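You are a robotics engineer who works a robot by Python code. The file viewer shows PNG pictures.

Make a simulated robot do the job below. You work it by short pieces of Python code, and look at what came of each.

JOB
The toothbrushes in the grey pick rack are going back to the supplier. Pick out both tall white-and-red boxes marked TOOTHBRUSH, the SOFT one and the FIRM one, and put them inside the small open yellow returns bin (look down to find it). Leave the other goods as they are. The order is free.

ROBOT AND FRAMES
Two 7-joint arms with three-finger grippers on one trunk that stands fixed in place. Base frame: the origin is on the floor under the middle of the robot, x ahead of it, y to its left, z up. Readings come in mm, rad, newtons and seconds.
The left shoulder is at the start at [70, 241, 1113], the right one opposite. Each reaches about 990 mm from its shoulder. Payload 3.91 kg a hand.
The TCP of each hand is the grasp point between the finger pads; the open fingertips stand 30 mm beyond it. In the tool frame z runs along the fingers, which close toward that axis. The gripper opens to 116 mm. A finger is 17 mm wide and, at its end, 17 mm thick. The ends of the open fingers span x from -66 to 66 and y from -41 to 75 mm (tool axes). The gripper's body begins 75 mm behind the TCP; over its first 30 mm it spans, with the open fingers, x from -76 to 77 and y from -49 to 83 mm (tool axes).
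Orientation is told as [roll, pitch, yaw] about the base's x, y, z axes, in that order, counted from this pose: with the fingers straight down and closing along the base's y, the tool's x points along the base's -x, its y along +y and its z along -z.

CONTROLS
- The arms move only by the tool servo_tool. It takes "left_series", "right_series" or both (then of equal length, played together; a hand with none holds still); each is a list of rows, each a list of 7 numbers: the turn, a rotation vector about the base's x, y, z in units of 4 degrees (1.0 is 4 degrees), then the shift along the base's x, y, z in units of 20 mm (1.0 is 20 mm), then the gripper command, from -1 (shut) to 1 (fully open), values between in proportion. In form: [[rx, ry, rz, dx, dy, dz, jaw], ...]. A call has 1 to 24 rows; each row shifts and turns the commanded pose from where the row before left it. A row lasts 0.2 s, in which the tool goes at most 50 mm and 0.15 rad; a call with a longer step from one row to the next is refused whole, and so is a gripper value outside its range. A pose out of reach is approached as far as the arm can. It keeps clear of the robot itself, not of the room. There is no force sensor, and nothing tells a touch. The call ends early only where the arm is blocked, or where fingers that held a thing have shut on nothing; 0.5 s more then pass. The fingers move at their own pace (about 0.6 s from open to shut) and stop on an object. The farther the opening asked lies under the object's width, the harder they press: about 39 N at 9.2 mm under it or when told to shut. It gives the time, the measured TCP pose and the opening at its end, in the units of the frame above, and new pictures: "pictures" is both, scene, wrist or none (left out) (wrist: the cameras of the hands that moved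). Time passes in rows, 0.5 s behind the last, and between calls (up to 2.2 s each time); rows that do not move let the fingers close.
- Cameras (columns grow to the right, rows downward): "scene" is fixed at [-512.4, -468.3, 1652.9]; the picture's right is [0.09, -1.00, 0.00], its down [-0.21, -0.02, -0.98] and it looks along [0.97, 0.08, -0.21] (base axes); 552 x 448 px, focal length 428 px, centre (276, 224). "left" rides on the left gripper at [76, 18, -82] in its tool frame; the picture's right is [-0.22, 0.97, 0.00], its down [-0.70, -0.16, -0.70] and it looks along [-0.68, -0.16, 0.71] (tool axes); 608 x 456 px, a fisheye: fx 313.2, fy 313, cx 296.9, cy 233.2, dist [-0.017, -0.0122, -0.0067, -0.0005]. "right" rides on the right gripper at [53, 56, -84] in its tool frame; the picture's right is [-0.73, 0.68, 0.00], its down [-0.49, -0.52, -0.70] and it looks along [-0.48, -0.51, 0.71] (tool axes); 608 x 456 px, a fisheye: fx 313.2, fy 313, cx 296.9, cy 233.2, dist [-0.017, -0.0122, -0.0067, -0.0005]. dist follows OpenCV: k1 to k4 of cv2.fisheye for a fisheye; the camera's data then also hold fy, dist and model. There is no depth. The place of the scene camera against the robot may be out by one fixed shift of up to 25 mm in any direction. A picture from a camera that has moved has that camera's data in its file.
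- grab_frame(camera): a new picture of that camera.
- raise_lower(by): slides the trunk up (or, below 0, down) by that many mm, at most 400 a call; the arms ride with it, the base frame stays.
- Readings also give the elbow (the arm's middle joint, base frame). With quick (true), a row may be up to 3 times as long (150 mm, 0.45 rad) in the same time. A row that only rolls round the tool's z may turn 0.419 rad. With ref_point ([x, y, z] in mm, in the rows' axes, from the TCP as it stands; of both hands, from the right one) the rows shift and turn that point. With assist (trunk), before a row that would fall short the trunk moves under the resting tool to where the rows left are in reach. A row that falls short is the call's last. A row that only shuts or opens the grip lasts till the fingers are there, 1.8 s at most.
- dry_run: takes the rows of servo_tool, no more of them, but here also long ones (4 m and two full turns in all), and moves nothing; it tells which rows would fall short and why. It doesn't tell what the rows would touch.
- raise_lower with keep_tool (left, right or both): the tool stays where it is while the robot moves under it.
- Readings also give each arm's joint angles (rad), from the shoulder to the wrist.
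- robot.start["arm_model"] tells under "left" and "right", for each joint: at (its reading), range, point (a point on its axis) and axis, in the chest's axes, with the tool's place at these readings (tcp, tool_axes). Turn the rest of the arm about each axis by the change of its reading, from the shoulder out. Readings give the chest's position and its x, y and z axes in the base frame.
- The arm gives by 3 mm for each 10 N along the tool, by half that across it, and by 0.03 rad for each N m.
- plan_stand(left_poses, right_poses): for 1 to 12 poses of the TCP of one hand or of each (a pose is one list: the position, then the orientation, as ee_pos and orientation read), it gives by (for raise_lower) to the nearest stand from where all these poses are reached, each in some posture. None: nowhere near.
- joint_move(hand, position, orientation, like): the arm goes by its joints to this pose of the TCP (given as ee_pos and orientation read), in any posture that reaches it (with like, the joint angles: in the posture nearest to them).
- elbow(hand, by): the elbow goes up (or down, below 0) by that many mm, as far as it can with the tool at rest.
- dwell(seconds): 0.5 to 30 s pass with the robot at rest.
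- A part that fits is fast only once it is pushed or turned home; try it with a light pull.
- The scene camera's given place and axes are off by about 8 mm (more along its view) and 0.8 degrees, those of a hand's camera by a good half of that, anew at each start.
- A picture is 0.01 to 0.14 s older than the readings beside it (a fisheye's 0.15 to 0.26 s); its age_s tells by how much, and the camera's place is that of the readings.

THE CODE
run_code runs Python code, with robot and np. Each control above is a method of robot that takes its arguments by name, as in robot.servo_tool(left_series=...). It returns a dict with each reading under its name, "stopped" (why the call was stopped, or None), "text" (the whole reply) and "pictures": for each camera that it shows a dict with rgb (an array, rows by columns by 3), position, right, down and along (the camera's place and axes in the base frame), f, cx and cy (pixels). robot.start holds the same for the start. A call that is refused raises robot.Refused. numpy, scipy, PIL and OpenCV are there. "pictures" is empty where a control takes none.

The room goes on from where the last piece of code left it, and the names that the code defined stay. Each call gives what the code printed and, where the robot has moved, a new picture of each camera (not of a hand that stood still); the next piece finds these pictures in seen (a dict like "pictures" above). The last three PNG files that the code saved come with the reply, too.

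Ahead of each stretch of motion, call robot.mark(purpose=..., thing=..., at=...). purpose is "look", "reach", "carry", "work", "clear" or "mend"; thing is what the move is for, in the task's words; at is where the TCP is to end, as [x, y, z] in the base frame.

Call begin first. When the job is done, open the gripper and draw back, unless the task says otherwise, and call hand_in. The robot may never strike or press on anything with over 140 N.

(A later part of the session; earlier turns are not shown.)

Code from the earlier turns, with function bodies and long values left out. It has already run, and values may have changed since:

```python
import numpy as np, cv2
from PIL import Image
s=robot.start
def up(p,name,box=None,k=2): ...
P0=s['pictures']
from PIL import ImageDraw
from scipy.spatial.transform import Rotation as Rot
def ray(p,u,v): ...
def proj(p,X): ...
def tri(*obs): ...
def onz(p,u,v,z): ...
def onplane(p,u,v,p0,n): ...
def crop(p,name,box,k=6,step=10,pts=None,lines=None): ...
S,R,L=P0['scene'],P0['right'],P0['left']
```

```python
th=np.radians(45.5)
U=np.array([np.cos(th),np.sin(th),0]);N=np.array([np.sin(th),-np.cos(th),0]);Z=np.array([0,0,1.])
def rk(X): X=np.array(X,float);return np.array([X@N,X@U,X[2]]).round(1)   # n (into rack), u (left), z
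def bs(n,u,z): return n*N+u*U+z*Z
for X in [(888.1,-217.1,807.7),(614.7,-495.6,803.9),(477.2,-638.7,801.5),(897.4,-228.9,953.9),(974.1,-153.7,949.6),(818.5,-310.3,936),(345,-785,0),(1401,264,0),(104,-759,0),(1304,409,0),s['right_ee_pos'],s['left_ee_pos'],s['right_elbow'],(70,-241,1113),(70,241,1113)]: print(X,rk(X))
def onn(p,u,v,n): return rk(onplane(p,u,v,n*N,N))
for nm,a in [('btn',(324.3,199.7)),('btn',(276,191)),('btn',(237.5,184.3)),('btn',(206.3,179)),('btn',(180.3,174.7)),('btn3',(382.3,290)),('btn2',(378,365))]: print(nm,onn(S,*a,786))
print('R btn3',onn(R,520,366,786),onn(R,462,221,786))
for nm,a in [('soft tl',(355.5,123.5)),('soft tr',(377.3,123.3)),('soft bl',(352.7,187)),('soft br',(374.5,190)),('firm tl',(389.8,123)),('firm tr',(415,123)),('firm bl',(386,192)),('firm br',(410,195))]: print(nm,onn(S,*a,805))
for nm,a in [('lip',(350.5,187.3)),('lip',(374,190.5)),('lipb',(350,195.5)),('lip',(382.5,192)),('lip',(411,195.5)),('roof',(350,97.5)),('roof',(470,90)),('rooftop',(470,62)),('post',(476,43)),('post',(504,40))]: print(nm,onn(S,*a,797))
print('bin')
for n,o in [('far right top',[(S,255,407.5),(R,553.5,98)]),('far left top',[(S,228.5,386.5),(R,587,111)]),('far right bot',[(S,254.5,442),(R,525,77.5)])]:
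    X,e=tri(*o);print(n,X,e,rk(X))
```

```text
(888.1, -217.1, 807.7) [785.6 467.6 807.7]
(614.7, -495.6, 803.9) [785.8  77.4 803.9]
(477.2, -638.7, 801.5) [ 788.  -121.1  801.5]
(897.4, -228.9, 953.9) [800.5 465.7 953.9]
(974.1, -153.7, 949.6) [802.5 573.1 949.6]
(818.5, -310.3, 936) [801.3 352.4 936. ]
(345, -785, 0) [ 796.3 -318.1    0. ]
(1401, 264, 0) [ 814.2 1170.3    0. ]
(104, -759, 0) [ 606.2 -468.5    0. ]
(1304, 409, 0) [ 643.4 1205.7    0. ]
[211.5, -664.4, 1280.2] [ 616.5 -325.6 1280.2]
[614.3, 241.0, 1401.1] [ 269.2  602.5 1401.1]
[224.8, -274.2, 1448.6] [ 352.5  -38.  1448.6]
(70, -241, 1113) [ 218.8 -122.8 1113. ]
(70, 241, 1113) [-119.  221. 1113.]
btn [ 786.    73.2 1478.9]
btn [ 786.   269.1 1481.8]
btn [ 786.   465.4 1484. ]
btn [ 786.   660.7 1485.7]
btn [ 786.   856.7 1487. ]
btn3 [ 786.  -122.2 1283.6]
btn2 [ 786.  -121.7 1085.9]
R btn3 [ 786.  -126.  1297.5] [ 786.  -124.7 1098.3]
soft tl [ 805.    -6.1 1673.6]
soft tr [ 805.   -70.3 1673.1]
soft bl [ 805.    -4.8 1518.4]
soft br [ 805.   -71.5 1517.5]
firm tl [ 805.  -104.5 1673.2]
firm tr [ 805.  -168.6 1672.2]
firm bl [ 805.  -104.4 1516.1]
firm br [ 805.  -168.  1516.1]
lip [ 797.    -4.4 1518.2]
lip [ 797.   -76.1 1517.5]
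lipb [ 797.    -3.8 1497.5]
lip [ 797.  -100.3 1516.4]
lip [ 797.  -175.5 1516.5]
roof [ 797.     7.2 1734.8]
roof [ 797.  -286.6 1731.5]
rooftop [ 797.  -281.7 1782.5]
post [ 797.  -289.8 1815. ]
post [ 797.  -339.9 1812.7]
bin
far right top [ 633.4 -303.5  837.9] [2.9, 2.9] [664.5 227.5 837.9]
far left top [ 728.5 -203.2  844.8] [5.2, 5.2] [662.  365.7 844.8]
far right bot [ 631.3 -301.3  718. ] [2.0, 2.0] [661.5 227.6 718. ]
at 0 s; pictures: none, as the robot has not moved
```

```python
for nm,a,z in [('nr top',(108.5,33),840),('nl top',(159,49),840),('r top far',(88,108),840),('fr bot',(134,24),718),('fl bot',(178,40),718),('table fr',(80,105),718),('table fl',(172.5,144),718),('table nl',(226,31),718)]: print(nm,rk(onz(L,*a,z)))
print('lip',onn(L,123,29,395),onn(L,165,43,395))
print('depth',rk(onplane(S,388,123.3,-70.5*U,U)),rk(onplane(S,423,180,-168.3*U,U)),rk(onplane(S,421,196,-168.3*U,U)))
print('pusher',onn(S,301,169,810),onn(S,310,170,810))
R0=np.array([[-1,0,0],[0,1,0],[0,0,-1.]])
def Rof(o): return Rot.from_euler('xyz',o).as_matrix()@R0
def ori(Rm): return Rot.from_matrix(Rm@R0.T).as_euler('xyz')
Rg=np.stack([-Z,U,N],1); Rd=np.stack([-N,U,-Z],1)
print(ori(Rg),ori(Rd))
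from scipy.interpolate import CubicSpline
from scipy.spatial.transform import Slerp
def rows_from(Ps,Rs,jaw):
    rows=[]
    for i in range(1,len(Ps)):
        w=Rot.from_matrix(Rs[i]@Rs[i-1].T).as_rotvec()
        j=jaw[i-1] if hasattr(jaw,'__len__') else jaw
        rows.append([*(np.degrees(w)/4),*((Ps[i]-Ps[i-1])/20),j])
    return [[float(x) for x in r] for r in rows]
def ease(n,a=0.25):
    t=(np.arange(n)+.5)/n; v=np.minimum(1,np.minimum(t,1-t)/a); c=np.r_[0,np.cumsum(v)]; return c/c[-1]
def bez(C,t):
    C=[np.array(c,float) for c in C]
    while len(C)>1: C=[(1-t)*a+t*b for a,b in zip(C[:-1],C[1:])]
    return C[0]
def path(C,Ra,Rb,n,a=0.25):
    ts=ease(n,a); sl=Slerp([0,1],Rot.from_matrix([Ra,Rb]))
    return [bez(C,t) for t in ts],[sl(min(t,1)).as_matrix() for t in ts]
def chk(rows):
    r=np.array(rows);print(len(r),'max step',np.linalg.norm(r[:,3:6],axis=1).max()*20,'max turn',np.radians(np.linalg.norm(r[:,:3],axis=1).max()*4))
p0=np.array(s['right_ee_pos']);Rs0=Rof(s['right_orientation'])
Ps,Rs=path([p0,bs(630,-190,1440),bs(690,-152,1605)],Rs0,Rg,17)
rows=rows_from(Ps,Rs,1);chk(rows)
d=robot.dry_run(right_series=rows);print(d['text'])
print(robot.plan_stand(right_poses=[[*bs(805,-152,1605),*ori(Rg)],[*bs(805,-54,1635),*ori(Rg)],[*bs(530,283,760),*ori(Rd)]])['text'])
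```

```text
nr top [435.  221.4 840. ]
nl top [431.2 360.8 840. ]
r top far [641.  221.1 840. ]
fr bot [432.9 225.5 718. ]
fl bot [433.  361.8 718. ]
table fr [724.6 124.  718. ]
table fl [724.3 460.7 718. ]
table nl [363.4 463.2 718. ]
lip [395.  285.4 902.2] [395.  385.3 896.8]
depth [ 846.5  -70.5 1673.6] [ 854.  -168.3 1546.1] [ 850.3 -168.3 1509.5]
pusher [ 810.   188.1 1550.8] [ 810.   152.1 1550.3]
solution.py:74: UserWarning: Gimbal lock detected. Setting third angle to zero since it is not possible to uniquely determine all angles.
[-0.77667152 -1.57079633  0.        ] [ 0.          0.         -0.77667152]
17 max step 31.385210242628805 max turn 0.1345198255770915
every row is in reach
by: 100.0
at 0 s; pictures: scene
```

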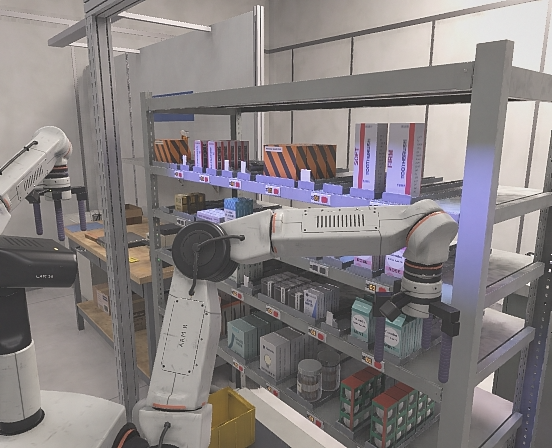

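```python
import warnings;warnings.filterwarnings('ignore')
for ps in [[*bs(805,-152,1605),*ori(Rg)],[*bs(805,-54,1635),*ori(Rg)],[*bs(530,283,760),*ori(Rd)],[*bs(530,283,900),*ori(Rd)]]:
    print(robot.plan_stand(right_poses=[ps])['text'])
AM=s['arm_model']['right']
def fk(q,chest=np.array(s['chest position'])):
    Rm=np.eye(3);t=np.zeros(3);pts=[];axs=[]
    for i in range(7):
        a=np.array(AM['axis'][i]);a/=np.linalg.norm(a);p=np.array(AM['point'][i])
        pts.append(Rm@p+t);axs.append(Rm@a)
        Ri=Rot.from_rotvec(a*(q[i]-AM['at'][i])).as_matrix()
        t=Rm@(p-Ri@p)+t;Rm=Rm@Ri
    C=np.array(s['chest axes']).T
    return C@(Rm@np.array(AM['tcp'])+t)+chest,C@Rm@np.array(AM['tool_axes']).T,[C@p+chest for p in pts],[C@a for a in axs]
RG=np.array(AM['range'])
def track(q,Ps,Rs,dz=0,verbose=True):
    q=np.array(q,float);ch=np.array(s['chest position'])+[0,0,dz]
    for P,Rm in zip(Ps,Rs):
        for it in range(60):
            p,r,pts,axs=fk(q,ch)
            e=np.r_[(P-p)/300,Rot.from_matrix(Rm@r.T).as_rotvec()]
            if np.linalg.norm(e)<1e-3:break
            J=np.array([np.r_[np.cross(a,p-x)/300,a] for a,x in zip(axs,pts)]).T
            dq=J.T@np.linalg.solve(J@J.T+1e-3*np.eye(6),e*.5)
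            q=np.clip(q+dq,RG[:,0]+.02,RG[:,1]-.02)
        if verbose:print(rk(P),q.round(2),'elb',rk(pts[3]).round(),'err',round(float(np.linalg.norm(e)),3))
    return q
q1=track(s['right_joint angles'],Ps,Rs)
Ps2,Rs2=path([bs(690,-152,1605),bs(520,0,1605),bs(530,283,1300),bs(530,283,900)],Rg,Rd,20)
q2=track(q1,Ps2,Rs2)
Ps3,Rs3=path([bs(530,283,900),bs(530,283,760)],Rd,Rd,5)
q3=track(q2,Ps3,Rs3)
PP=Ps[::4]+[Ps[-1],bs(805,-152,1605),bs(805,-152,1635)]+Ps2[::2]+[Ps3[-1]];RR=Rs[::4]+[Rg]*3+Rs2[::2]+[Rd]
print(robot.dry_run(right_series=rows_from(PP,RR,1))['text'],len(PP))
```

```text
by: 0.0
by: 100.0
by: 0.0
by: 0.0
[ 616.5 -325.6 1280.2] [ 2.7   0.01 -1.66  1.52  1.11 -2.02 -0.97] elb [ 355.  -41. 1448.] err 0.001
[ 616.8 -323.1 1283.1] [ 2.71  0.   -1.66  1.53  1.11 -2.02 -0.96] elb [ 352.  -41. 1450.] err 0.001
[ 617.6 -315.8 1292. ] [ 2.72 -0.02 -1.66  1.53  1.14 -2.01 -0.94] elb [ 343.  -39. 1452.] err 0.001
[ 619.1 -303.8 1306.7] [ 2.75 -0.05 -1.66  1.54  1.18 -2.01 -0.9 ] elb [ 328.  -35. 1456.] err 0.001
[ 621.5 -287.8 1327.4] [ 2.78 -0.1  -1.66  1.55  1.23 -1.99 -0.85] elb [ 309.  -30. 1461.] err 0.001
[ 625.  -269.4 1352.6] [ 2.81 -0.15 -1.66  1.57  1.29 -1.95 -0.8 ] elb [ 287.  -22. 1464.] err 0.001
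[ 629.  -252.2 1377.9] [ 2.83 -0.21 -1.67  1.58  1.34 -1.9  -0.76] elb [ 268.  -14. 1464.] err 0.001
[ 633.6 -236.2 1403.2] [ 2.84 -0.26 -1.67  1.6   1.4  -1.83 -0.73] elb [ 251.   -5. 1463.] err 0.001
[ 638.8 -221.4 1428.6] [ 2.84 -0.3  -1.68  1.62  1.45 -1.76 -0.71] elb [ 237.    6. 1460.] err 0.001
[ 644.6 -207.8 1454. ] [ 2.84 -0.35 -1.69  1.64  1.5  -1.67 -0.7 ] elb [ 225.   17. 1456.] err 0.001
[ 650.9 -195.4 1479.5] [ 2.83 -0.38 -1.7   1.66  1.56 -1.58 -0.69] elb [ 219.   28. 1452.] err 0.014
[ 657.8 -184.1 1505.1] [ 2.77 -0.38 -1.76  1.68  1.67 -1.52 -0.69] elb [ 230.   40. 1446.] err 0.085
[ 665.3 -174.1 1530.7] [ 2.67 -0.38 -1.86  1.7   1.83 -1.5  -0.68] elb [ 252.   61. 1433.] err 0.12
[ 673.3 -165.3 1556.4] [ 2.53 -0.38 -2.01  1.7   2.02 -1.51 -0.64] elb [ 278.   89. 1411.] err 0.09
[ 680.4 -159.  1577.7] [ 2.43 -0.38 -2.11  1.7   2.16 -1.5  -0.59] elb [ 296.  109. 1392.] err 0.035
[ 685.6 -154.9 1592.8] [ 2.38 -0.38 -2.15  1.7   2.22 -1.45 -0.57] elb [ 304.  118. 1381.] err 0.009
[ 688.9 -152.7 1602. ] [ 2.36 -0.38 -2.17  1.7   2.24 -1.41 -0.57] elb [ 308.  122. 1376.] err 0.002
[ 690. -152. 1605.] [ 2.36 -0.38 -2.17  1.7   2.25 -1.4  -0.56] elb [ 309.  123. 1375.] err 0.001
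[ 690. -152. 1605.] [ 2.36 -0.38 -2.17  1.7   2.25 -1.4  -0.56] elb [ 309.  123. 1375.] err 0.001
[ 686.6 -148.9 1605. ] [ 2.35 -0.38 -2.19  1.7   2.25 -1.42 -0.54] elb [ 310.  125. 1373.] err 0.004
[ 676.8 -139.6 1604.4] [ 2.32 -0.38 -2.24  1.69  2.25 -1.49 -0.47] elb [ 314.  130. 1368.] err 0.01
[ 661.3 -123.3 1601.8] [ 2.28 -0.38 -2.32  1.68  2.26 -1.6  -0.37] elb [ 319.  137. 1358.] err 0.013
[ 641.5  -99.4 1594.8] [ 2.22 -0.38 -2.42  1.67  2.29 -1.77 -0.22] elb [ 325.  146. 1345.] err 0.013
[ 619.1  -67.  1580.6] [ 2.15 -0.38 -2.53  1.66  2.36 -1.97 -0.05] elb [ 333.  157. 1328.] err 0.014
[ 598.   -29.5 1557.9] [ 2.1  -0.38 -2.55  1.67  2.38 -2.14  0.1 ] elb [ 340.  165. 1313.] err 0.138
[ 580.5    9.  1528.3] [ 2.04 -0.38 -2.55  1.69  2.41 -2.3   0.25] elb [ 349.  174. 1294.] err 0.281
[ 566.2   47.6 1492.3] [ 1.95 -0.38 -2.55  1.72  2.48 -2.47  0.42] elb [ 359.  184. 1269.] err 0.415
[ 554.9   85.7 1450.3] [ 1.86 -0.38 -2.55  1.77  2.6  -2.67  0.62] elb [ 369.  193. 1237.] err 0.539
[ 546.2  122.5 1402.5] [ 1.75 -0.38 -2.55  1.84  2.72 -2.84  0.83] elb [ 377.  201. 1202.] err 0.66
[ 539.8  157.3 1349.4] [ 1.65 -0.38 -2.55  1.91  2.68 -2.84  0.9 ] elb [ 382.  206. 1168.] err 0.807
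[ 535.3  189.3 1291.3] [ 1.54 -0.38 -2.55  1.98  2.66 -2.84  0.98] elb [ 385.  209. 1129.] err 0.955
[ 532.4  217.8 1228.7] [ 1.42 -0.38 -2.55  2.05  2.66 -2.84  1.06] elb [ 384.  208. 1085.] err 1.09
[ 530.8  242.  1161.8] [ 1.28 -0.38 -2.55  2.11  2.7  -2.84  1.13] elb [ 379.  204. 1039.] err 1.199
[ 530.   261.3 1091.1] [ 1.15 -0.38 -2.55  2.15  2.77 -2.84  1.2 ] elb [370. 194. 992.] err 1.27
[ 529.9  273.8 1024.5] [ 1.03 -0.38 -2.55  2.16  2.84 -2.84  1.26] elb [358. 183. 955.] err 1.307
[529.9 280.  970.9] [ 0.95 -0.38 -2.55  2.16  2.84 -2.84  1.28] elb [349. 174. 931.] err 1.36
[530.  282.4 931.8] [ 0.9  -0.38 -2.55  2.14  2.84 -2.84  1.3 ] elb [342. 167. 916.] err 1.392
[530. 283. 908.] [ 0.87 -0.38 -2.55  2.13  2.84 -2.84  1.31] elb [338. 163. 908.] err 1.409
[530. 283. 900.] [ 0.86 -0.38 -2.55  2.13  2.84 -2.84  1.31] elb [337. 162. 906.] err 1.414
[530. 283. 900.] [ 0.86 -0.38 -2.55  2.13  2.84 -2.84  1.31] elb [337. 162. 906.] err 1.414
[530.  283.  885.3] [ 0.83 -0.38 -2.55  2.13  2.84 -2.84  1.32] elb [332. 157. 896.] err 1.428
[530.  283.  848.4] [ 0.74 -0.38 -2.55  2.12  2.84 -2.79  1.3 ] elb [317. 142. 872.] err 1.436
[530.  283.  811.6] [ 0.66 -0.38 -2.55  2.11  2.84 -2.7   1.25] elb [302. 128. 851.] err 1.423
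[530.  283.  774.7] [ 0.58 -0.38 -2.55  2.08  2.84 -2.61  1.21] elb [288. 114. 834.] err 1.399
[530. 283. 760.] [ 0.55 -0.38 -2.55  2.06  2.84 -2.56  1.19] elb [282. 108. 829.] err 1.387
right hand would fall short: row 11, 12, 13, 14, 15, 16, 17, 18, 19 (row 11: the arm would meet the robot's body; short by 56.0 mm and 0.122 rad; another posture of the arm reaches the last pose; with assist the robot looks for a place from which the rows are in reach) 20
at 0 s; pictures: scene
```

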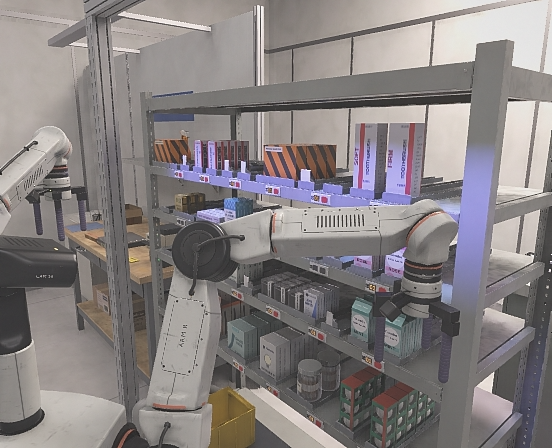

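```python
rng=np.random.default_rng(0)
AX=[np.array(a)/np.linalg.norm(a) for a in AM['axis']];PT=[np.array(p) for p in AM['point']]
KK=[np.array([[0,-a[2],a[1]],[a[2],0,-a[0]],[-a[1],a[0],0]]) for a in AX];K2=[k@k for k in KK]
CH=np.array(s['chest position']);CA=np.array(s['chest axes']).T;TA=np.array(AM['tool_axes']).T;TC=np.array(AM['tcp'])
def fk(q,chest=CH):
    Rm=CA.copy();t=chest.copy();pts=[];axs=[]
    for i in range(7):
        pts.append(Rm@PT[i]+t);axs.append(Rm@AX[i]);a=q[i]-AM['at'][i]
        Ri=np.eye(3)+np.sin(a)*KK[i]+(1-np.cos(a))*K2[i]
        t=Rm@(PT[i]-Ri@PT[i])+t;Rm=Rm@Ri
    return Rm@TC+t,Rm@TA,np.array(pts),np.array(axs)
def ik(P,Rm,q,dz=0,n=80):
    ch=CH+[0,0,dz];q=np.array(q,float)
    for it in range(n):
        p,r,pts,axs=fk(q,ch)
        e=np.r_[(P-p)/300,Rot.from_matrix(Rm@r.T).as_rotvec()]
        if np.linalg.norm(e)<2e-3:return q,pts
        J=np.vstack([np.cross(axs,p-pts).T/300,axs.T])
        dq=J.T@np.linalg.solve(J@J.T+1e-3*np.eye(6),e);dq*=min(1,.5/np.abs(dq).max())
        q=np.clip(q+dq,RG[:,0]+.02,RG[:,1]-.02)
    return None,None
def swivel(pts):
    S_,E,W=pts[1],pts[3],pts[5];a=(W-S_)/np.linalg.norm(W-S_);d=-Z+a*a[2];d/=np.linalg.norm(d);r=np.cross(d,a)
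    return np.degrees(np.arctan2((E-S_)@r,(E-S_)@d))
def sols(P,Rm,dz=0,n=150):
    out={}
    for i in range(n):
        q,pts=ik(P,Rm,rng.uniform(RG[:,0],RG[:,1]),dz)
        if q is not None: out[(int(np.sign(q[5])),int(round(swivel(pts)/20)*20))]=(q,pts)
    for k in sorted(out):print('  ',k,out[k][0].round(2),'elb',rk(out[k][1][3]).round(),out[k][1][3].round())
for dz in(0,100):
  for nm,P,Rm in [('firm',bs(800,-152,1605),Rg),('mid',bs(520,200,1200),Slerp([0,1],Rot.from_matrix([Rg,Rd]))(.5).as_matrix()),('bin',bs(530,283,760),Rd)]:
    print(dz,nm);sols(P,Rm,dz)
```

```text
] elb [ 316.   71. 1414.] [ 275. -171. 1414.]
   (-1, -60) [ 2.01  0.08 -2.55  1.47  2.84 -1.66 -0.17] elb [ 482.   66. 1294.] [ 390. -290. 1294.]
   (-1, 20) [-1.13  2.09 -0.59  1.47 -2.15 -1.96  0.87] elb [ 558. -228. 1222.] [ 239. -554. 1222.]
   (-1, 40) [ 2.72  1.21  1.54  1.47 -1.89 -1.74  1.03] elb [ 501. -316. 1258.] [ 136. -577. 1258.]
   (-1, 60) [-0.2   1.94 -1.89  1.47 -1.84 -1.67  1.06] elb [ 483. -332. 1270.] [ 112. -575. 1270.]
   (-1, 80) [ 0.24  2.09 -2.55  1.47 -1.71 -1.44  1.11] elb [ 423. -362. 1312.] [  48. -554. 1312.]
   (1, -160) [ 2.95 -0.25 -1.24  1.47 -2.02  0.54  2.07] elb [ 232.  -21. 1470.] [ 151. -178. 1469.]
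   (1, -140) [ 2.73 -0.29 -1.53  1.47 -1.79  0.78  1.94] elb [ 270.   34. 1445.] [ 217. -165. 1445.]
   (1, -120) [ 2.46 -0.26 -1.88  1.47 -1.62  1.08  1.9 ] elb [ 332.   79. 1403.] [ 292. -177. 1403.]
   (1, -100) [ 2.42 -0.24 -1.94  1.47 -1.59  1.13  1.89] elb [ 344.   84. 1394.] [ 304. -181. 1394.]
   (1, -80) [ 2.07  0.01 -2.45  1.47 -1.36  1.57  1.94] elb [ 458.   79. 1312.] [ 382. -265. 1312.]
   (1, -60) [ 2.01  0.08 -2.55  1.47 -1.3   1.66  1.97] elb [ 482.   66. 1294.] [ 390. -291. 1294.]
   (1, 20) [ 2.01  1.05  2.55  1.47 -0.28  1.96  2.73] elb [ 558. -229. 1222.] [ 238. -554. 1222.]
   (1, 40) [-0.72  1.95 -1.2   1.47  0.03  1.82  2.98] elb [ 524. -291. 1243.] [ 169. -575. 1243.]
   (1, 60) [ 0.04  1.99 -2.22  1.47  0.43  1.57 -2.98] elb [ 458. -348. 1288.] [  82. -569. 1287.]
   (1, 80) [ 0.24  2.09 -2.54  1.47  0.6   1.44 -2.86] elb [ 424. -361. 1311.] [  49. -555. 1311.]
0 mid
   (-1, 100) [ 2.36  0.78  1.42  2.11 -0.54 -2.62  2.98] elb [ 531. -149. 1312.] [ 275. -479. 1312.]
   (-1, 120) [-0.64  2.39 -1.87  2.11 -0.64 -2.41  2.83] elb [ 511. -160. 1339.] [ 252. -473. 1339.]
   (-1, 140) [ 2.95  0.53  0.77  2.11 -0.75 -1.79  2.41] elb [ 398. -182. 1432.] [ 157. -409. 1432.]
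   (1, 100) [ 2.28  0.79  1.5   2.11  0.27  2.77 -2.45] elb [ 542. -141. 1296.] [ 287. -480. 1296.]
   (1, 120) [ 2.6   0.73  1.16  2.11  0.81  2.27 -2.06] elb [ 493. -168. 1360.] [ 233. -465. 1360.]
   (1, 140) [ 2.95  0.53  0.77  2.11  1.27  1.79 -1.85] elb [ 398. -182. 1432.] [ 157. -409. 1432.]
0 bin
   (-1, -180) [ 2.26 -0.13  0.07  1.79  0.19 -0.54  1.01] elb [ 401.  126. 1319.] [ 374. -191. 1319.]
   (-1, -160) [ 2.25 -0.38 -0.12  1.79  0.84 -0.64  0.57] elb [ 331.  175. 1304.] [ 359. -107. 1304.]
   (-1, 40) [ 0.6   0.45  2.55  1.79 -1.29 -2.66  2.59] elb [473. -78. 846.] [ 283. -387.  846.]
   (-1, 60) [ 0.74  0.6   2.33  1.79 -1.31 -2.37  2.49] elb [516. -96. 891.] [ 301. -431.  891.]
   (-1, 80) [ 1.28  0.78  1.63  1.79 -1.26 -1.77  2.33] elb [ 581. -102. 1032.] [ 343. -480. 1031.]
   (-1, 100) [ 1.53  0.77  1.32  1.79 -1.21 -1.55  2.27] elb [ 588.  -89. 1091.] [ 357. -476. 1091.]
   (-1, 140) [ 2.07  0.43  0.57  1.79 -0.91 -0.91  1.96] elb [ 542.   -3. 1252.] [ 384. -381. 1252.]
   (-1, 160) [ 2.2   0.17  0.31  1.79 -0.54 -0.65  1.62] elb [ 481.   59. 1302.] [ 385. -295. 1302.]
   (-1, 180) [ 2.24  0.03  0.19  1.79 -0.22 -0.56  1.34] elb [ 443.   93. 1315.] [ 381. -245. 1315.]
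   (1, -160) [ 2.25 -0.38 -0.12  1.79 -2.63  0.64 -2.9 ] elb [ 331.  175. 1304.] [ 359. -107. 1304.]
   (1, 40) [ 0.69  0.56  2.39  1.79 -0.05  2.44 -2.51] elb [505. -92. 878.] [ 296. -420.  878.]
   (1, 60) [ 0.8   0.64  2.25  1.79  0.18  2.28 -2.33] elb [ 529. -101.  909.] [ 307. -443.  909.]
   (1, 80) [ 1.29  0.79  1.61  1.79  0.8   1.76 -1.9 ] elb [ 582. -101. 1035.] [ 344. -480. 1035.]
   (1, 100) [ 1.6   0.75  1.23  1.79  1.09  1.48 -1.75] elb [ 588.  -83. 1110.] [ 361. -472. 1110.]
   (1, 120) [ 1.82  0.66  0.94  1.79  1.33  1.26 -1.68] elb [ 580.  -58. 1170.] [ 373. -448. 1170.]
   (1, 140) [ 1.99  0.53  0.69  1.79  1.58  1.04 -1.65] elb [ 559.  -25. 1224.] [ 381. -410. 1224.]
   (1, 160) [ 2.16  0.27  0.4   1.79  2.07  0.73 -1.76] elb [ 504.   37. 1288.] [ 386. -327. 1288.]
   (1, 180) [ 2.25 -0.05  0.13  1.79  2.84  0.54 -2.24] elb [ 422.  109. 1319.] [ 378. -218. 1319.]
100 firm
   (-1, -160) [ 2.95 -0.32 -1.2   1.77  1.93 -0.48 -1.39] elb [ 215.   -4. 1564.] [ 151. -154. 1564.]
   (-1, -140) [ 2.73 -0.37 -1.43  1.77  2.07 -0.71 -1.21] elb [ 249.   54. 1537.] [ 216. -136. 1537.]
   (-1, -120) [ 2.36 -0.35 -1.84  1.77  2.33 -1.07 -0.93] elb [ 326.  119. 1473.] [ 316. -143. 1473.]
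   (-1, -100) [ 2.06 -0.21 -2.17  1.77  2.61 -1.39 -0.63] elb [ 408.  136. 1400.] [ 386. -189. 1400.]
   (-1, -80) [ 1.91 -0.1  -2.33  1.77  2.79 -1.56 -0.45] elb [ 453.  126. 1358.] [ 411. -228. 1358.]
   (-1, 40) [ 1.93  1.41  2.32  1.77 -1.98 -1.82  1.1 ] elb [ 522. -332. 1262.] [ 139. -603. 1262.]
   (-1, 60) [ 2.71  1.45  1.46  1.77 -1.94 -1.73  1.15] elb [ 499. -357. 1281.] [ 106. -605. 1281.]
   (1, -160) [ 2.95 -0.32 -1.2   1.77 -1.45  0.48  1.51] elb [ 215.   -4. 1564.] [ 151. -154. 1564.]
   (1, -140) [ 2.66 -0.38 -1.52  1.77 -1.43  0.78  1.58] elb [ 263.   71. 1526.] [ 238. -134. 1526.]
   (1, -120) [ 2.37 -0.35 -1.83  1.78 -1.39  1.06  1.64] elb [ 324.  118. 1474.] [ 314. -142. 1474.]
   (1, -80) [ 1.9  -0.09 -2.35  1.77 -1.27  1.58  1.78] elb [ 458.  124. 1354.] [ 413. -232. 1354.]
   (1, -60) [ 1.74  0.11 -2.55  1.77 -1.18  1.79  1.88] elb [ 514.   85. 1299.] [ 426. -300. 1299.]
   (1, 60) [ 0.12  1.73 -2.29  1.77  0.23  1.66 -2.97] elb [ 481. -373. 1296.] [  82. -603. 1296.]
100 mid
   (-1, 100) [ 2.    0.83  1.56  2.26 -0.57 -2.83 -2.98] elb [ 573. -127. 1326.] [ 319. -492. 1326.]
   (-1, 120) [ 2.26  0.8   1.29  2.26 -0.82 -2.41  2.98] elb [ 548. -143. 1384.] [ 291. -486. 1384.]
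   (-1, 140) [-0.41  2.55 -2.33  2.26 -0.96 -1.8   2.65] elb [ 456. -154. 1497.] [ 218. -430. 1497.]
   (-1, 160) [ 2.95  0.37  0.59  2.26 -0.95 -1.43  2.46] elb [ 368. -140. 1553.] [ 164. -357. 1553.]
   (1, 100) [-1.    2.32 -1.73  2.26  0.32  2.57 -2.13] elb [ 561. -136. 1358.] [ 304. -490. 1358.]
   (1, 120) [ 2.56  0.7   0.99  2.26  0.85  2.03 -1.73] elb [ 500. -153. 1453.] [ 250. -460. 1453.]
   (1, 140) [-0.46  2.51 -2.27  2.26  1.    1.87 -1.65] elb [ 471. -154. 1484.] [ 228. -440. 1484.]
   (1, 160) [ 2.95  0.37  0.59  2.26  1.37  1.43 -1.5 ] elb [ 368. -140. 1553.] [ 164. -357. 1553.]
100 bin
   (-1, -180) [ 2.02 -0.21 -0.01  1.66  0.39 -0.41  0.8 ] elb [ 408.  170. 1339.] [ 410. -165. 1339.]
   (-1, -160) [ 2.01 -0.33 -0.12  1.66  0.77 -0.48  0.54] elb [ 374.  192. 1332.] [ 402. -125. 1332.]
   (-1, 40) [ 0.47  0.41  2.55  1.66 -1.7  -2.3   2.22] elb [439. -91. 915.] [ 249. -372.  915.]
   (-1, 60) [ 0.69  0.62  2.18  1.67 -1.58 -2.    2.24] elb [ 509. -108.  980.] [ 287. -433.  980.]
   (-1, 80) [ 1.05  0.72  1.71  1.67 -1.48 -1.67  2.23] elb [ 560.  -98. 1067.] [ 330. -463. 1067.]
   (-1, 120) [ 1.66  0.58  0.87  1.67 -1.26 -1.07  2.12] elb [ 577.  -25. 1221.] [ 394. -423. 1221.]
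   (-1, 140) [ 1.91  0.28  0.44  1.66 -0.93 -0.66  1.87] elb [ 529.   59. 1305.] [ 419. -329. 1305.]
   (-1, 160) [ 1.95  0.2   0.35  1.66 -0.8  -0.58  1.76] elb [ 513.   78. 1318.] [ 421. -303. 1318.]
   (-1, 180) [ 2.01 -0.12  0.07  1.66  0.08 -0.4   1.04] elb [ 433.  152. 1341.] [ 415. -195. 1341.]
   (1, -180) [ 2.02 -0.25 -0.04  1.66 -2.84  0.43 -2.65] elb [ 398.  177. 1338.] [ 408. -153. 1338.]
   (1, -160) [ 2.01 -0.29 -0.08  1.67 -2.71  0.45 -2.76] elb [ 384.  186. 1335.] [ 404. -137. 1335.]
   (1, 40) [ 0.48  0.42  2.53  1.66 -0.21  2.28 -2.58] elb [443. -92. 918.] [ 251. -377.  918.]
   (1, 60) [ 0.71  0.63  2.16  1.66  0.26  1.98 -2.2 ] elb [ 513. -108.  985.] [ 290. -436.  985.]
   (1, 80) [ 1.07  0.73  1.68  1.67  0.68  1.65 -1.9 ] elb [ 562.  -97. 1072.] [ 333. -463. 1072.]
   (1, 100) [ 1.41  0.7   1.23  1.66  1.01  1.35 -1.71] elb [ 581.  -67. 1152.] [ 368. -455. 1152.]
   (1, 120) [ 1.76  0.49  0.72  1.66  1.47  0.94 -1.58] elb [ 567.   -0. 1252.] [ 404. -398. 1252.]
   (1, 140) [ 1.79  0.46  0.67  1.67  1.52  0.89 -1.57] elb [ 563.    8. 1262.] [ 407. -388. 1262.]
   (1, 160) [ 1.99  0.05  0.22  1.66  2.43  0.46 -1.88] elb [ 478.  114. 1334.] [ 421. -254. 1334.]
   (1, 180) [ 2.01 -0.07  0.11  1.66  2.84  0.41 -2.17] elb [ 446.  142. 1340.] [ 417. -211. 1340.]
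at 0 s; pictures: none, as the robot has not moved
```

```python
def Rp(deg): return Rot.from_rotvec(U*np.radians(deg)).as_matrix()@Rg
print(np.round(Rp(90)-Rd,3).max())
def W(n,u,z,deg): return bs(n,u,z)+225*Rp(deg)[:,2],Rp(deg)
for dz in (0,50,100,150):
  for ub in(-152,-54):
    w=[(bs(690,ub,1605),Rg),(bs(805,ub,1605),Rg),(bs(805,ub,1638),Rg),(bs(715,ub,1638),Rg),W(490,ub+10,1620,25),W(510,ub*.7+20,1570,55),W(550,30,1480,80),W(560,170,1360,90),W(530,283,1150,90),W(530,283,985,90),W(530,283,1150,90),W(560,170,1360,90),W(550,30,1480,80),W(510,-20,1570,55),W(490,-45,1600,25),(bs(715,-54,1605),Rg),(bs(805,-54,1605),Rg),(bs(805,-54,1638),Rg),(bs(715,-54,1638),Rg)]
    PP=[p0]+[a-dz*Z for a,b in w];RR=[Rs0]+[b for a,b in w]
    d=robot.dry_run(right_series=rows_from(PP,RR,1));print(dz,ub,d['text'])
print(d.keys())
```

```text
0.0
0 -152 right hand would fall short: row 7, 8, 9, 10, 11, 12, 13, 14 (row 7: the arm would meet the robot's body; short by 158.0 mm and 0.384 rad; another posture of the arm reaches the last pose; with assist the robot looks for a place from which the rows are in reach)
0 -54 right hand would fall short: row 7, 8, 9, 10, 11, 12, 13, 14 (row 7: the arm would meet the robot's body; short by 144.0 mm and 0.436 rad; another posture of the arm reaches the last pose; with assist the robot looks for a place from which the rows are in reach)
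50 -152 right hand would fall short: row 7, 8, 9, 10, 11, 12, 13, 14 (row 7: the arm would meet the robot's body; short by 158.0 mm and 0.384 rad; another posture of the arm reaches the last pose; with assist the robot looks for a place from which the rows are in reach)
50 -54 right hand would fall short: row 7, 8, 9, 10, 11, 12, 13, 14 (row 7: joint 2, 6 at its end (1 is at the shoulder); short by 110.0 mm and 0.332 rad; another posture of the arm reaches the last pose; with assist the robot looks for a place from which the rows are in reach)
100 -152 right hand would fall short: row 7, 8, 9, 10, 11, 12, 13, 14 (row 7: joint 2, 6 at its end (1 is at the shoulder); short by 95.0 mm and 0.227 rad; another posture of the arm reaches the last pose; with assist the robot looks for a place from which the rows are in reach)
100 -54 right hand would fall short: row 7, 8, 9, 10, 11, 12, 13, 14 (row 7: joint 2, 6 at its end (1 is at the shoulder); short by 114.0 mm and 0.349 rad; another posture of the arm reaches the last pose; with assist the robot looks for a place from which the rows are in reach)
150 -152 right hand would fall short: row 7, 8, 9, 10, 11, 12, 13, 14 (row 7: joint 2, 6 at its end (1 is at the shoulder); short by 97.0 mm and 0.227 rad; another posture of the arm reaches the last pose; with assist the robot looks for a place from which the rows are in reach)
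150 -54 right hand would fall short: row 7, 8, 9, 10, 11, 12, 13, 14 (row 7: joint 2, 3, 5, 6 at its end (1 is at the shoulder); short by 116.0 mm and 0.349 rad; another posture of the arm reaches the last pose; with assist the robot looks for a place from which the rows are in reach)
dict_keys(['stopped', 'text', 'right hand would fall short', 'pictures'])
at 0 s; pictures: scene
```

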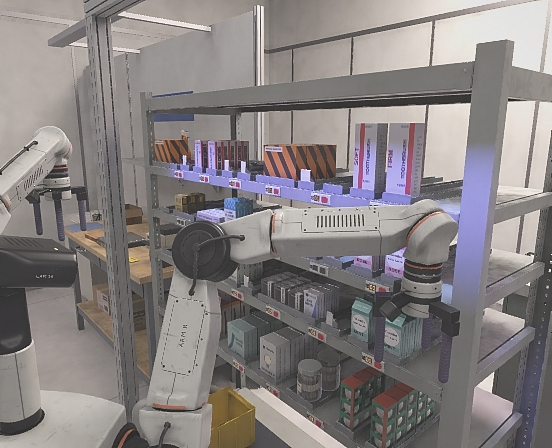

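```python
import time
for dz in (0,100):
  for ub in(-152,-54):
   for var in range(3):
    mid=[[W(490,ub-20,1600,30),W(520,ub-30,1520,60),W(580,ub-10,1380,85),W(600,ub+80,1240,90),W(570,150,1180,90)],
         [W(490,ub,1600,30),W(520,ub,1520,60),W(580,ub+50,1380,80),W(600,ub*.5+100,1260,90),W(570,200,1190,90)],
         [W(490,ub,1600,30),W(520,ub+30,1500,50),W(560,ub*.5+80,1380,65),W(570,150,1280,80),W(550,240,1200,90)]][var]
    w=[(bs(690,ub,1605),Rg),(bs(805,ub,1605),Rg),(bs(805,ub,1638),Rg),(bs(715,ub,1638),Rg),*mid,W(530,283,1150,90),W(530,283,985,90),W(530,283,1150,90),*mid[::-1],(bs(715,-54,1605),Rg),(bs(805,-54,1605),Rg),(bs(805,-54,1638),Rg),(bs(715,-54,1638),Rg)]
    PP=[p0]+[a-dz*Z for a,b in w];RR=[Rs0]+[b for a,b in w]
    t=time.time();d=robot.dry_run(right_series=rows_from(PP,RR,1));print(dz,ub,var,d['text'][:170],round(time.time()-t,1))
```

```text
0 -152 0 right hand would fall short: row 9, 10, 11, 12, 13, 14 (row 9: joint 2, 6 at its end (1 is at the shoulder); short by 222.0 mm and 0.0 rad; another posture of the arm rea 2.2
0 -152 1 right hand would fall short: row 8, 9, 10, 11, 12, 13, 14, 15 (row 8: joint 2, 6 at its end (1 is at the shoulder); short by 101.0 mm and 0.105 rad; another posture of th 2.2
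0 -152 2 right hand would fall short: row 8, 9, 10, 11, 12, 13, 14, 15 (row 8: joint 2, 5 at its end (1 is at the shoulder); short by 190.0 mm and 0.244 rad; another posture of th 1.8
0 -54 0 right hand would fall short: row 8, 9, 10, 11, 12, 13, 14, 15 (row 8: joint 2, 6 at its end (1 is at the shoulder); short by 148.0 mm and 0.087 rad; another posture of th 1.6
0 -54 1 right hand would fall short: row 7, 8, 9, 10, 11, 12, 13, 14, 15, 16 (row 7: joint 2, 6 at its end (1 is at the shoulder); short by 77.0 mm and 0.157 rad; another posture 1.3
0 -54 2 right hand would fall short: row 7, 8, 9, 10, 11, 12, 13, 14, 15, 16 (row 7: joint 2, 5 at its end (1 is at the shoulder); short by 58.0 mm and 0.087 rad; another posture 1.3
100 -152 0 right hand would fall short: row 8, 9, 10, 11, 12, 13, 14 (row 8: the arm would meet the robot's body; short by 42.0 mm and 0.017 rad; another posture of the arm reaches  1.7
100 -152 1 right hand would fall short: row 8, 9, 10, 11, 12, 13, 14, 15 (row 8: the arm would meet the robot's body; short by 117.0 mm and 0.122 rad; another posture of the arm rea 2.2
100 -152 2 right hand would fall short: row 7, 8, 9, 10, 11, 12, 13, 14, 15 (row 7: the arm would meet the robot's body; short by 43.0 mm and 0.07 rad; another posture of the arm re 1.8
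100 -54 0 right hand would fall short: row 8, 9, 10, 11, 12, 13, 14, 15 (row 8: joint 2, 6 at its end (1 is at the shoulder); short by 159.0 mm and 0.087 rad; another posture of th 1.8
100 -54 1 right hand would fall short: row 7, 8, 9, 10, 11, 12, 13, 14, 15, 16 (row 7: joint 2, 5, 6 at its end (1 is at the shoulder); short by 87.0 mm and 0.175 rad; another post 1.5
100 -54 2 right hand would fall short: row 7, 8, 9, 10, 11, 12, 13, 14, 15, 16 (row 7: joint 2, 3, 5 at its end (1 is at the shoulder); short by 101.0 mm and 0.14 rad; another post 1.5
at 0 s; pictures: scene
```

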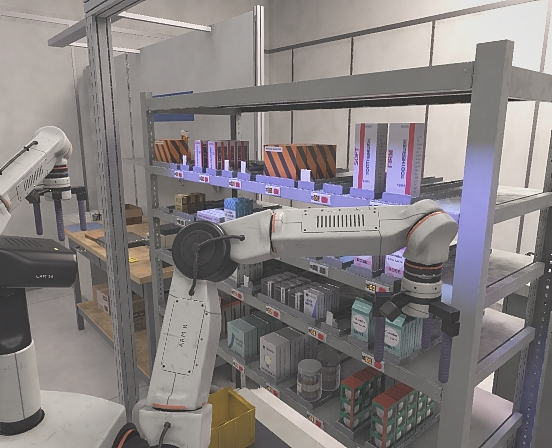

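```python
def family(P,Rm,q0,dz=0,step=.08,n=80):
    q,pts=ik(P,Rm,q0,dz,200)
    if q is None:return []
    out=[(q,pts)]
    for sg in(1,-1):
        qq=q.copy();prev=None
        for i in range(n):
            p,r,pt,axs=fk(qq,CH+[0,0,dz]);J=np.vstack([np.cross(axs,p-pt).T/300,axs.T]);v=np.linalg.svd(J)[2][-1]
            if prev is None: v=v*sg*np.sign(v[2])
            elif v@prev<0:v=-v
            prev=v;qn=qq+v*step
            if (qn<RG[:,0]+.02).any() or (qn>RG[:,1]-.02).any():break
            qq,pt=ik(P,Rm,qn,dz)
            if qq is None:break
            out=out+[(qq,pt)] if sg>0 else [(qq,pt)]+out
    return out
for dz in(0,100,180):
    for nm,P in[('pre',bs(700,-152,1605)),('firm',bs(805,-152,1635)),('soft out',bs(715,-54,1638))]:
        F=family(P,Rg,[2.5,1.2,1.8,1.5,-1.9,-1.8,1.0],dz);print(dz,nm,len(F))
        for q,pt in F[::max(1,len(F)//4)]:print('   ',q.round(2),rk(pt[3]).round(),round(swivel(pt)))
def view(p,name,look,upv=Z,f=500,w=1000,h=1000):
    a=np.array(look,float);a/=np.linalg.norm(a);r=np.cross(a,upv);r/=np.linalg.norm(r);d=np.cross(a,r)
    xs,ys=np.meshgrid(np.arange(w)+.5,np.arange(h)+.5)
    D=((xs-w/2)/f)[...,None]*r+((ys-h/2)/f)[...,None]*d+a
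    uv=(proj(p,np.array(p['position'])+D*1000)-.5).astype(np.float32)
    im=cv2.remap(np.array(p['rgb']).astype(np.uint8),uv[...,0],uv[...,1],cv2.INTER_CUBIC)
    if name:Image.fromarray(im).save(name)
    return dict(rgb=im,position=np.array(p['position']),right=r,down=d,along=a,f=f,cx=w/2,cy=h/2)
V=view(R,'a.png',-Z+0.3*N-0.4*U,N,f=330,w=1200,h=1000)
for a in[(252,5),(252,29),(268,12),(268,5),(0,108),(0,185),(100,48),(100,95)]:print(a,rk(onz(R,*a,0)),rk(onz(R,*a,1250)))
print(rk(R['position']))
```

```text
0 pre 19
    [ 2.94  1.23  1.43  1.68 -1.68 -2.02  1.23] [ 481. -340. 1262.] 45
    [ 2.74  1.23  1.67  1.68 -1.71 -2.08  1.22] [ 496. -325. 1255.] 41
    [ 2.55  1.22  1.91  1.68 -1.74 -2.15  1.21] [ 511. -309. 1248.] 35
    [ 2.36  1.19  2.15  1.68 -1.78 -2.21  1.19] [ 526. -288. 1242.] 30
    [ 2.18  1.12  2.39  1.68 -1.83 -2.29  1.16] [ 542. -261. 1235.] 23
0 firm 21
    [ 2.94  1.12  1.25  1.34 -1.83 -1.63  1.  ] [ 477. -318. 1296.] 55
    [ 2.72  1.13  1.57  1.34 -1.9  -1.71  0.97] [ 499. -299. 1282.] 47
    [ 2.5   1.12  1.88  1.34 -1.98 -1.79  0.94] [ 518. -278. 1270.] 38
    [ 2.29  1.07  2.19  1.34 -2.07 -1.86  0.88] [ 536. -250. 1259.] 29
    [ 2.12  0.98  2.5   1.34 -2.2  -1.92  0.8 ] [ 553. -212. 1249.] 17
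0 soft out 22
    [ 2.94  1.    1.25  1.52 -1.69 -1.9   1.34] [ 465. -295. 1331.] 73
    [ 2.72  1.02  1.55  1.52 -1.76 -2.01  1.32] [ 493. -273. 1314.] 63
    [ 2.5   1.01  1.86  1.52 -1.84 -2.11  1.28] [ 517. -246. 1298.] 54
    [ 2.29  0.95  2.16  1.52 -1.93 -2.21  1.23] [ 537. -211. 1283.] 43
    [ 2.11  0.85  2.45  1.52 -2.07 -2.29  1.14] [ 554. -165. 1268.] 31
100 pre 20
    [ 2.9   1.47  1.42  1.99 -1.71 -2.06  1.34] [ 490. -368. 1279.] 45
    [ 2.62  1.47  1.71  1.99 -1.72 -2.08  1.33] [ 497. -362. 1275.] 43
    [ 2.35  1.46  2.    1.99 -1.72 -2.11  1.32] [ 504. -355. 1271.] 41
    [ 2.08  1.44  2.29  1.99 -1.73 -2.15  1.32] [ 512. -345. 1267.] 39
100 firm 22
    [ 2.92  1.37  1.24  1.68 -1.91 -1.69  1.13] [ 493. -354. 1312.] 53
    [ 2.66  1.38  1.54  1.68 -1.93 -1.73  1.11] [ 504. -344. 1303.] 49
    [ 2.39  1.37  1.84  1.68 -1.95 -1.77  1.09] [ 515. -333. 1294.] 45
    [ 2.14  1.35  2.14  1.68 -1.98 -1.81  1.06] [ 526. -319. 1285.] 41
    [ 1.9   1.3   2.44  1.68 -2.02 -1.87  1.02] [ 540. -299. 1275.] 35
100 soft out 23
    [ 2.92  1.22  1.23  1.85 -1.73 -1.99  1.5 ] [ 488. -332. 1362.] 71
    [ 2.66  1.24  1.53  1.85 -1.76 -2.07  1.48] [ 507. -315. 1347.] 65
    [ 2.41  1.23  1.82  1.85 -1.79 -2.15  1.46] [ 525. -296. 1333.] 59
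    [ 2.16  1.19  2.12  1.85 -1.83 -2.22  1.43] [ 542. -273. 1318.] 52
    [ 1.93  1.11  2.42  1.85 -1.89 -2.31  1.38] [ 561. -239. 1301.] 44
180 pre 23
    [ 2.9   1.66  1.34  2.19 -1.78 -2.04  1.37] [ 484. -383. 1290.] 45
    [ 2.62  1.66  1.61  2.19 -1.78 -2.02  1.38] [ 479. -389. 1294.] 47
    [ 2.33  1.66  1.89  2.19 -1.78 -1.99  1.38] [ 473. -394. 1298.] 48
    [ 2.04  1.67  2.16  2.19 -1.77 -1.97  1.39] [ 466. -401. 1304.] 50
    [ 1.75  1.7   2.43  2.19 -1.77 -1.92  1.4 ] [ 455. -410. 1312.] 53
180 firm 25
    [ 2.93  1.56  1.18  1.89 -1.99 -1.69  1.18] [ 492. -373. 1324.] 52
    [ 2.59  1.56  1.52  1.89 -1.99 -1.7   1.18] [ 493. -372. 1324.] 52
    [ 2.25  1.56  1.86  1.89 -1.99 -1.7   1.18] [ 494. -371. 1323.] 51
    [ 1.91  1.55  2.2   1.89 -1.99 -1.7   1.18] [ 495. -370. 1321.] 51
    [ 1.58  1.55  2.54  1.89 -2.   -1.71  1.17] [ 497. -368. 1320.] 50
180 soft out 25
    [ 2.93  1.38  1.14  2.07 -1.79 -2.02  1.6 ] [ 494. -354. 1387.] 70
    [ 2.6   1.39  1.49  2.07 -1.8  -2.07  1.58] [ 507. -343. 1375.] 67
    [ 2.28  1.39  1.84  2.07 -1.81 -2.12  1.57] [ 519. -331. 1363.] 63
    [ 1.96  1.36  2.19  2.07 -1.83 -2.18  1.54] [ 532. -315. 1350.] 58
    [ 1.66  1.28  2.54  2.07 -1.87 -2.26  1.5 ] [ 550. -288. 1330.] 51
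(252, 5) [ 569. -507.    0.] [ 541.8 -338.1 1250. ]
(252, 29) [ 679.7 -515.9    0. ] [ 551.1 -338.9 1250. ]
(268, 12) [ 608.5 -444.1    0. ] [ 545.1 -332.9 1250. ]
(268, 5) [ 576.2 -442.     0. ] [ 542.4 -332.7 1250. ]
(0, 108) [  649.  -2256.6     0. ] [ 548.5 -484.7 1250. ]
(0, 185) [ 1233.8 -2699.3     0. ] [ 597.5 -521.8 1250. ]
(100, 48) [  600.9 -1260.8     0. ] [ 544.5 -401.3 1250. ]
(100, 95) [  849.7 -1332.8     0. ] [ 565.3 -407.3 1250. ]
[ 539.3 -322.7 1364.3]
at 0 s; pictures: a.png
```

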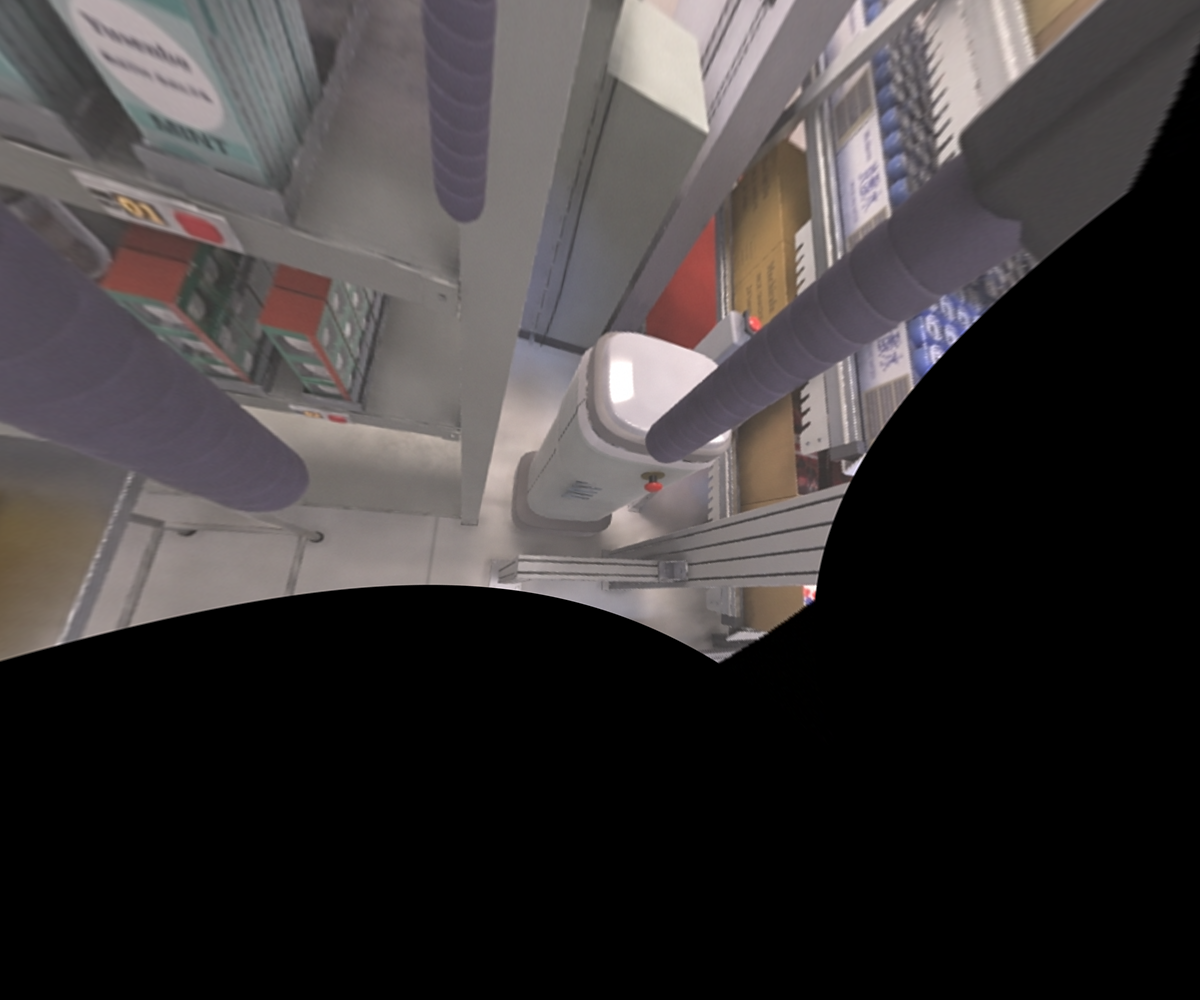

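```python
def Rr(pitch,roll=-60): return Rp(pitch)@Rot.from_rotvec([0,0,np.radians(roll)]).as_matrix()
Rg2=Rr(0);Rd2=Rr(90)
TIPS=np.array([[0,66.5,30],[57.6,-33.3,30],[-57.6,-33.3,30],[0,75,-90],[65,-38,-90],[-65,-38,-90],[68,72,-95]])
print([rk(Rg2@t) for t in TIPS],rk(Rg2@np.array([53,56,-84])))
def jl(qa,qb,n=12,dz=0,v=True):
    qa=np.array(qa);qb=np.array(qb);ch=CH+[0,0,dz];A=fk(qa,ch)[0];B=fk(qb,ch)[0];d=(B-A)/np.linalg.norm(B-A);md=0;mn=0;mu=1e9;mz=1e9
    for t in np.linspace(0,1,n+1):
        p,r,pts,_=fk(qa+(qb-qa)*t,ch);tt=np.clip((p-A)@d,0,np.linalg.norm(B-A));dev=np.linalg.norm(p-A-tt*d)
        T=np.array([rk(p+r@x) for x in TIPS]);md=max(md,dev);mn=max(mn,T[:,0].max());mu=min(mu,T[:,1].min());mz=min(mz,p[2])
        if v:print(round(t,2),'tcp',rk(p).round(),'dev',round(dev),'dir',rk(r[:,2]*100).round(),'maxn',T[:,0].max(),'wr',rk(pts[5]).round(),'el',rk(pts[3]).round())
    return round(md),mn,mu,round(min(A[2],B[2])-mz)
qs=np.array(s['right_joint angles'])
F=family(bs(700,-22,1600),Rg2,[2.5,1.0,1.8,1.5,-1.8,-2.0,0.2])
for q,pt in F[::2]:print(q.round(2),jl(qs,q,v=False))
jl(qs,F[3][0])
```

```text
[array([ 30. ,  33.3, -57.6]), array([ 30. , -66.5,   0. ]), array([30. , 33.2, 57.6]), array([-90. ,  37.5, -65. ]), array([-90. , -75.3,   0.4]), array([-90. ,  37.3,  65.4]), array([-95. , -22.9, -96.4])] [-84.  -17.9 -75. ]
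[ 2.92  1.03  1.23  1.66 -1.67 -1.98  0.45] (343, np.float64(832.5), np.float64(-400.4), 199)
[ 2.83  1.04  1.35  1.66 -1.69 -2.03  0.44] (362, np.float64(827.7), np.float64(-400.4), 209)
[ 2.74  1.05  1.47  1.66 -1.71 -2.07  0.43] (381, np.float64(824.6), np.float64(-400.4), 219)
[ 2.64  1.05  1.59  1.66 -1.73 -2.12  0.42] (400, np.float64(821.0), np.float64(-400.4), 228)
[ 2.55  1.05  1.72  1.66 -1.75 -2.16  0.41] (419, np.float64(816.8), np.float64(-400.4), 238)
[ 2.46  1.04  1.84  1.66 -1.78 -2.2   0.4 ] (437, np.float64(811.2), np.float64(-400.4), 246)
[ 2.37  1.02  1.96  1.66 -1.81 -2.24  0.39] (456, np.float64(804.1), np.float64(-400.4), 255)
[ 2.28  1.    2.08  1.66 -1.84 -2.28  0.37] (476, np.float64(795.4), np.float64(-400.4), 262)
[ 2.2   0.97  2.19  1.66 -1.87 -2.32  0.34] (496, np.float64(784.9), np.float64(-400.4), 269)
[ 2.12  0.93  2.31  1.66 -1.92 -2.36  0.31] (515, np.float64(776.0), np.float64(-400.4), 275)
[ 2.04  0.89  2.42  1.66 -1.97 -2.39  0.28] (535, np.float64(772.8), np.float64(-400.4), 280)
[ 1.98  0.83  2.53  1.66 -2.03 -2.42  0.23] (554, np.float64(773.0), np.float64(-400.4), 283)
0.0 tcp [ 612. -328. 1281.] dev 0 dir [   0.    0. -100.] maxn 684.6 wr [ 611. -328. 1506.] el [ 352.  -41. 1450.]
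0.08 tcp [ 626. -305. 1209.] dev 78 dir [-28.  -4. -96.] maxn 719.4 wr [ 689. -295. 1424.] el [ 376.  -61. 1443.]
0.17 tcp [ 638. -278. 1152.] dev 141 dir [-47. -16. -87.] maxn 738.1 wr [ 744. -242. 1347.] el [ 399.  -80. 1435.]
0.25 tcp [ 653. -246. 1110.] dev 194 dir [-54. -33. -77.] maxn 748.0 wr [ 776. -172. 1284.] el [ 418.  -98. 1425.]
0.33 tcp [ 676. -206. 1082.] dev 242 dir [-49. -50. -72.] maxn 754.8 wr [ 785.  -93. 1243.] el [ 435. -116. 1415.]
0.42 tcp [ 703. -154. 1067.] dev 290 dir [-32. -63. -71.] maxn 775.4 wr [ 776.  -13. 1227.] el [ 449. -134. 1404.]
0.5 tcp [ 732.  -92. 1072.] dev 336 dir [ -8. -67. -74.] maxn 789.1 wr [ 751.   59. 1238.] el [ 460. -152. 1394.]
0.58 tcp [ 758.  -23. 1102.] dev 367 dir [ 19. -61. -77.] maxn 806.1 wr [ 715.  115. 1275.] el [ 470. -170. 1383.]
0.67 tcp [ 774.   42. 1162.] dev 372 dir [ 46. -46. -76.] maxn 824.8 wr [ 671.  147. 1333.] el [ 477. -191. 1371.]
0.75 tcp [ 778.   89. 1252.] dev 339 dir [ 69. -27. -67.] maxn 826.2 wr [ 623.  150. 1403.] el [ 482. -212. 1359.]
0.83 tcp [ 768.  101. 1366.] dev 264 dir [ 86. -10. -50.] maxn 810.9 wr [ 574.  122. 1478.] el [ 486. -235. 1345.]
0.92 tcp [ 741.   66. 1489.] dev 147 dir [ 97.   1. -26.] maxn 780.7 wr [ 524.   64. 1547.] el [ 488. -259. 1329.]
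1.0 tcp [ 700.  -22. 1600.] dev 0 dir [100.   0.  -0.] maxn 730.0 wr [ 475.  -22. 1600.] el [ 489. -284. 1310.]
at 0 s; pictures: none, as the robot has not moved
```

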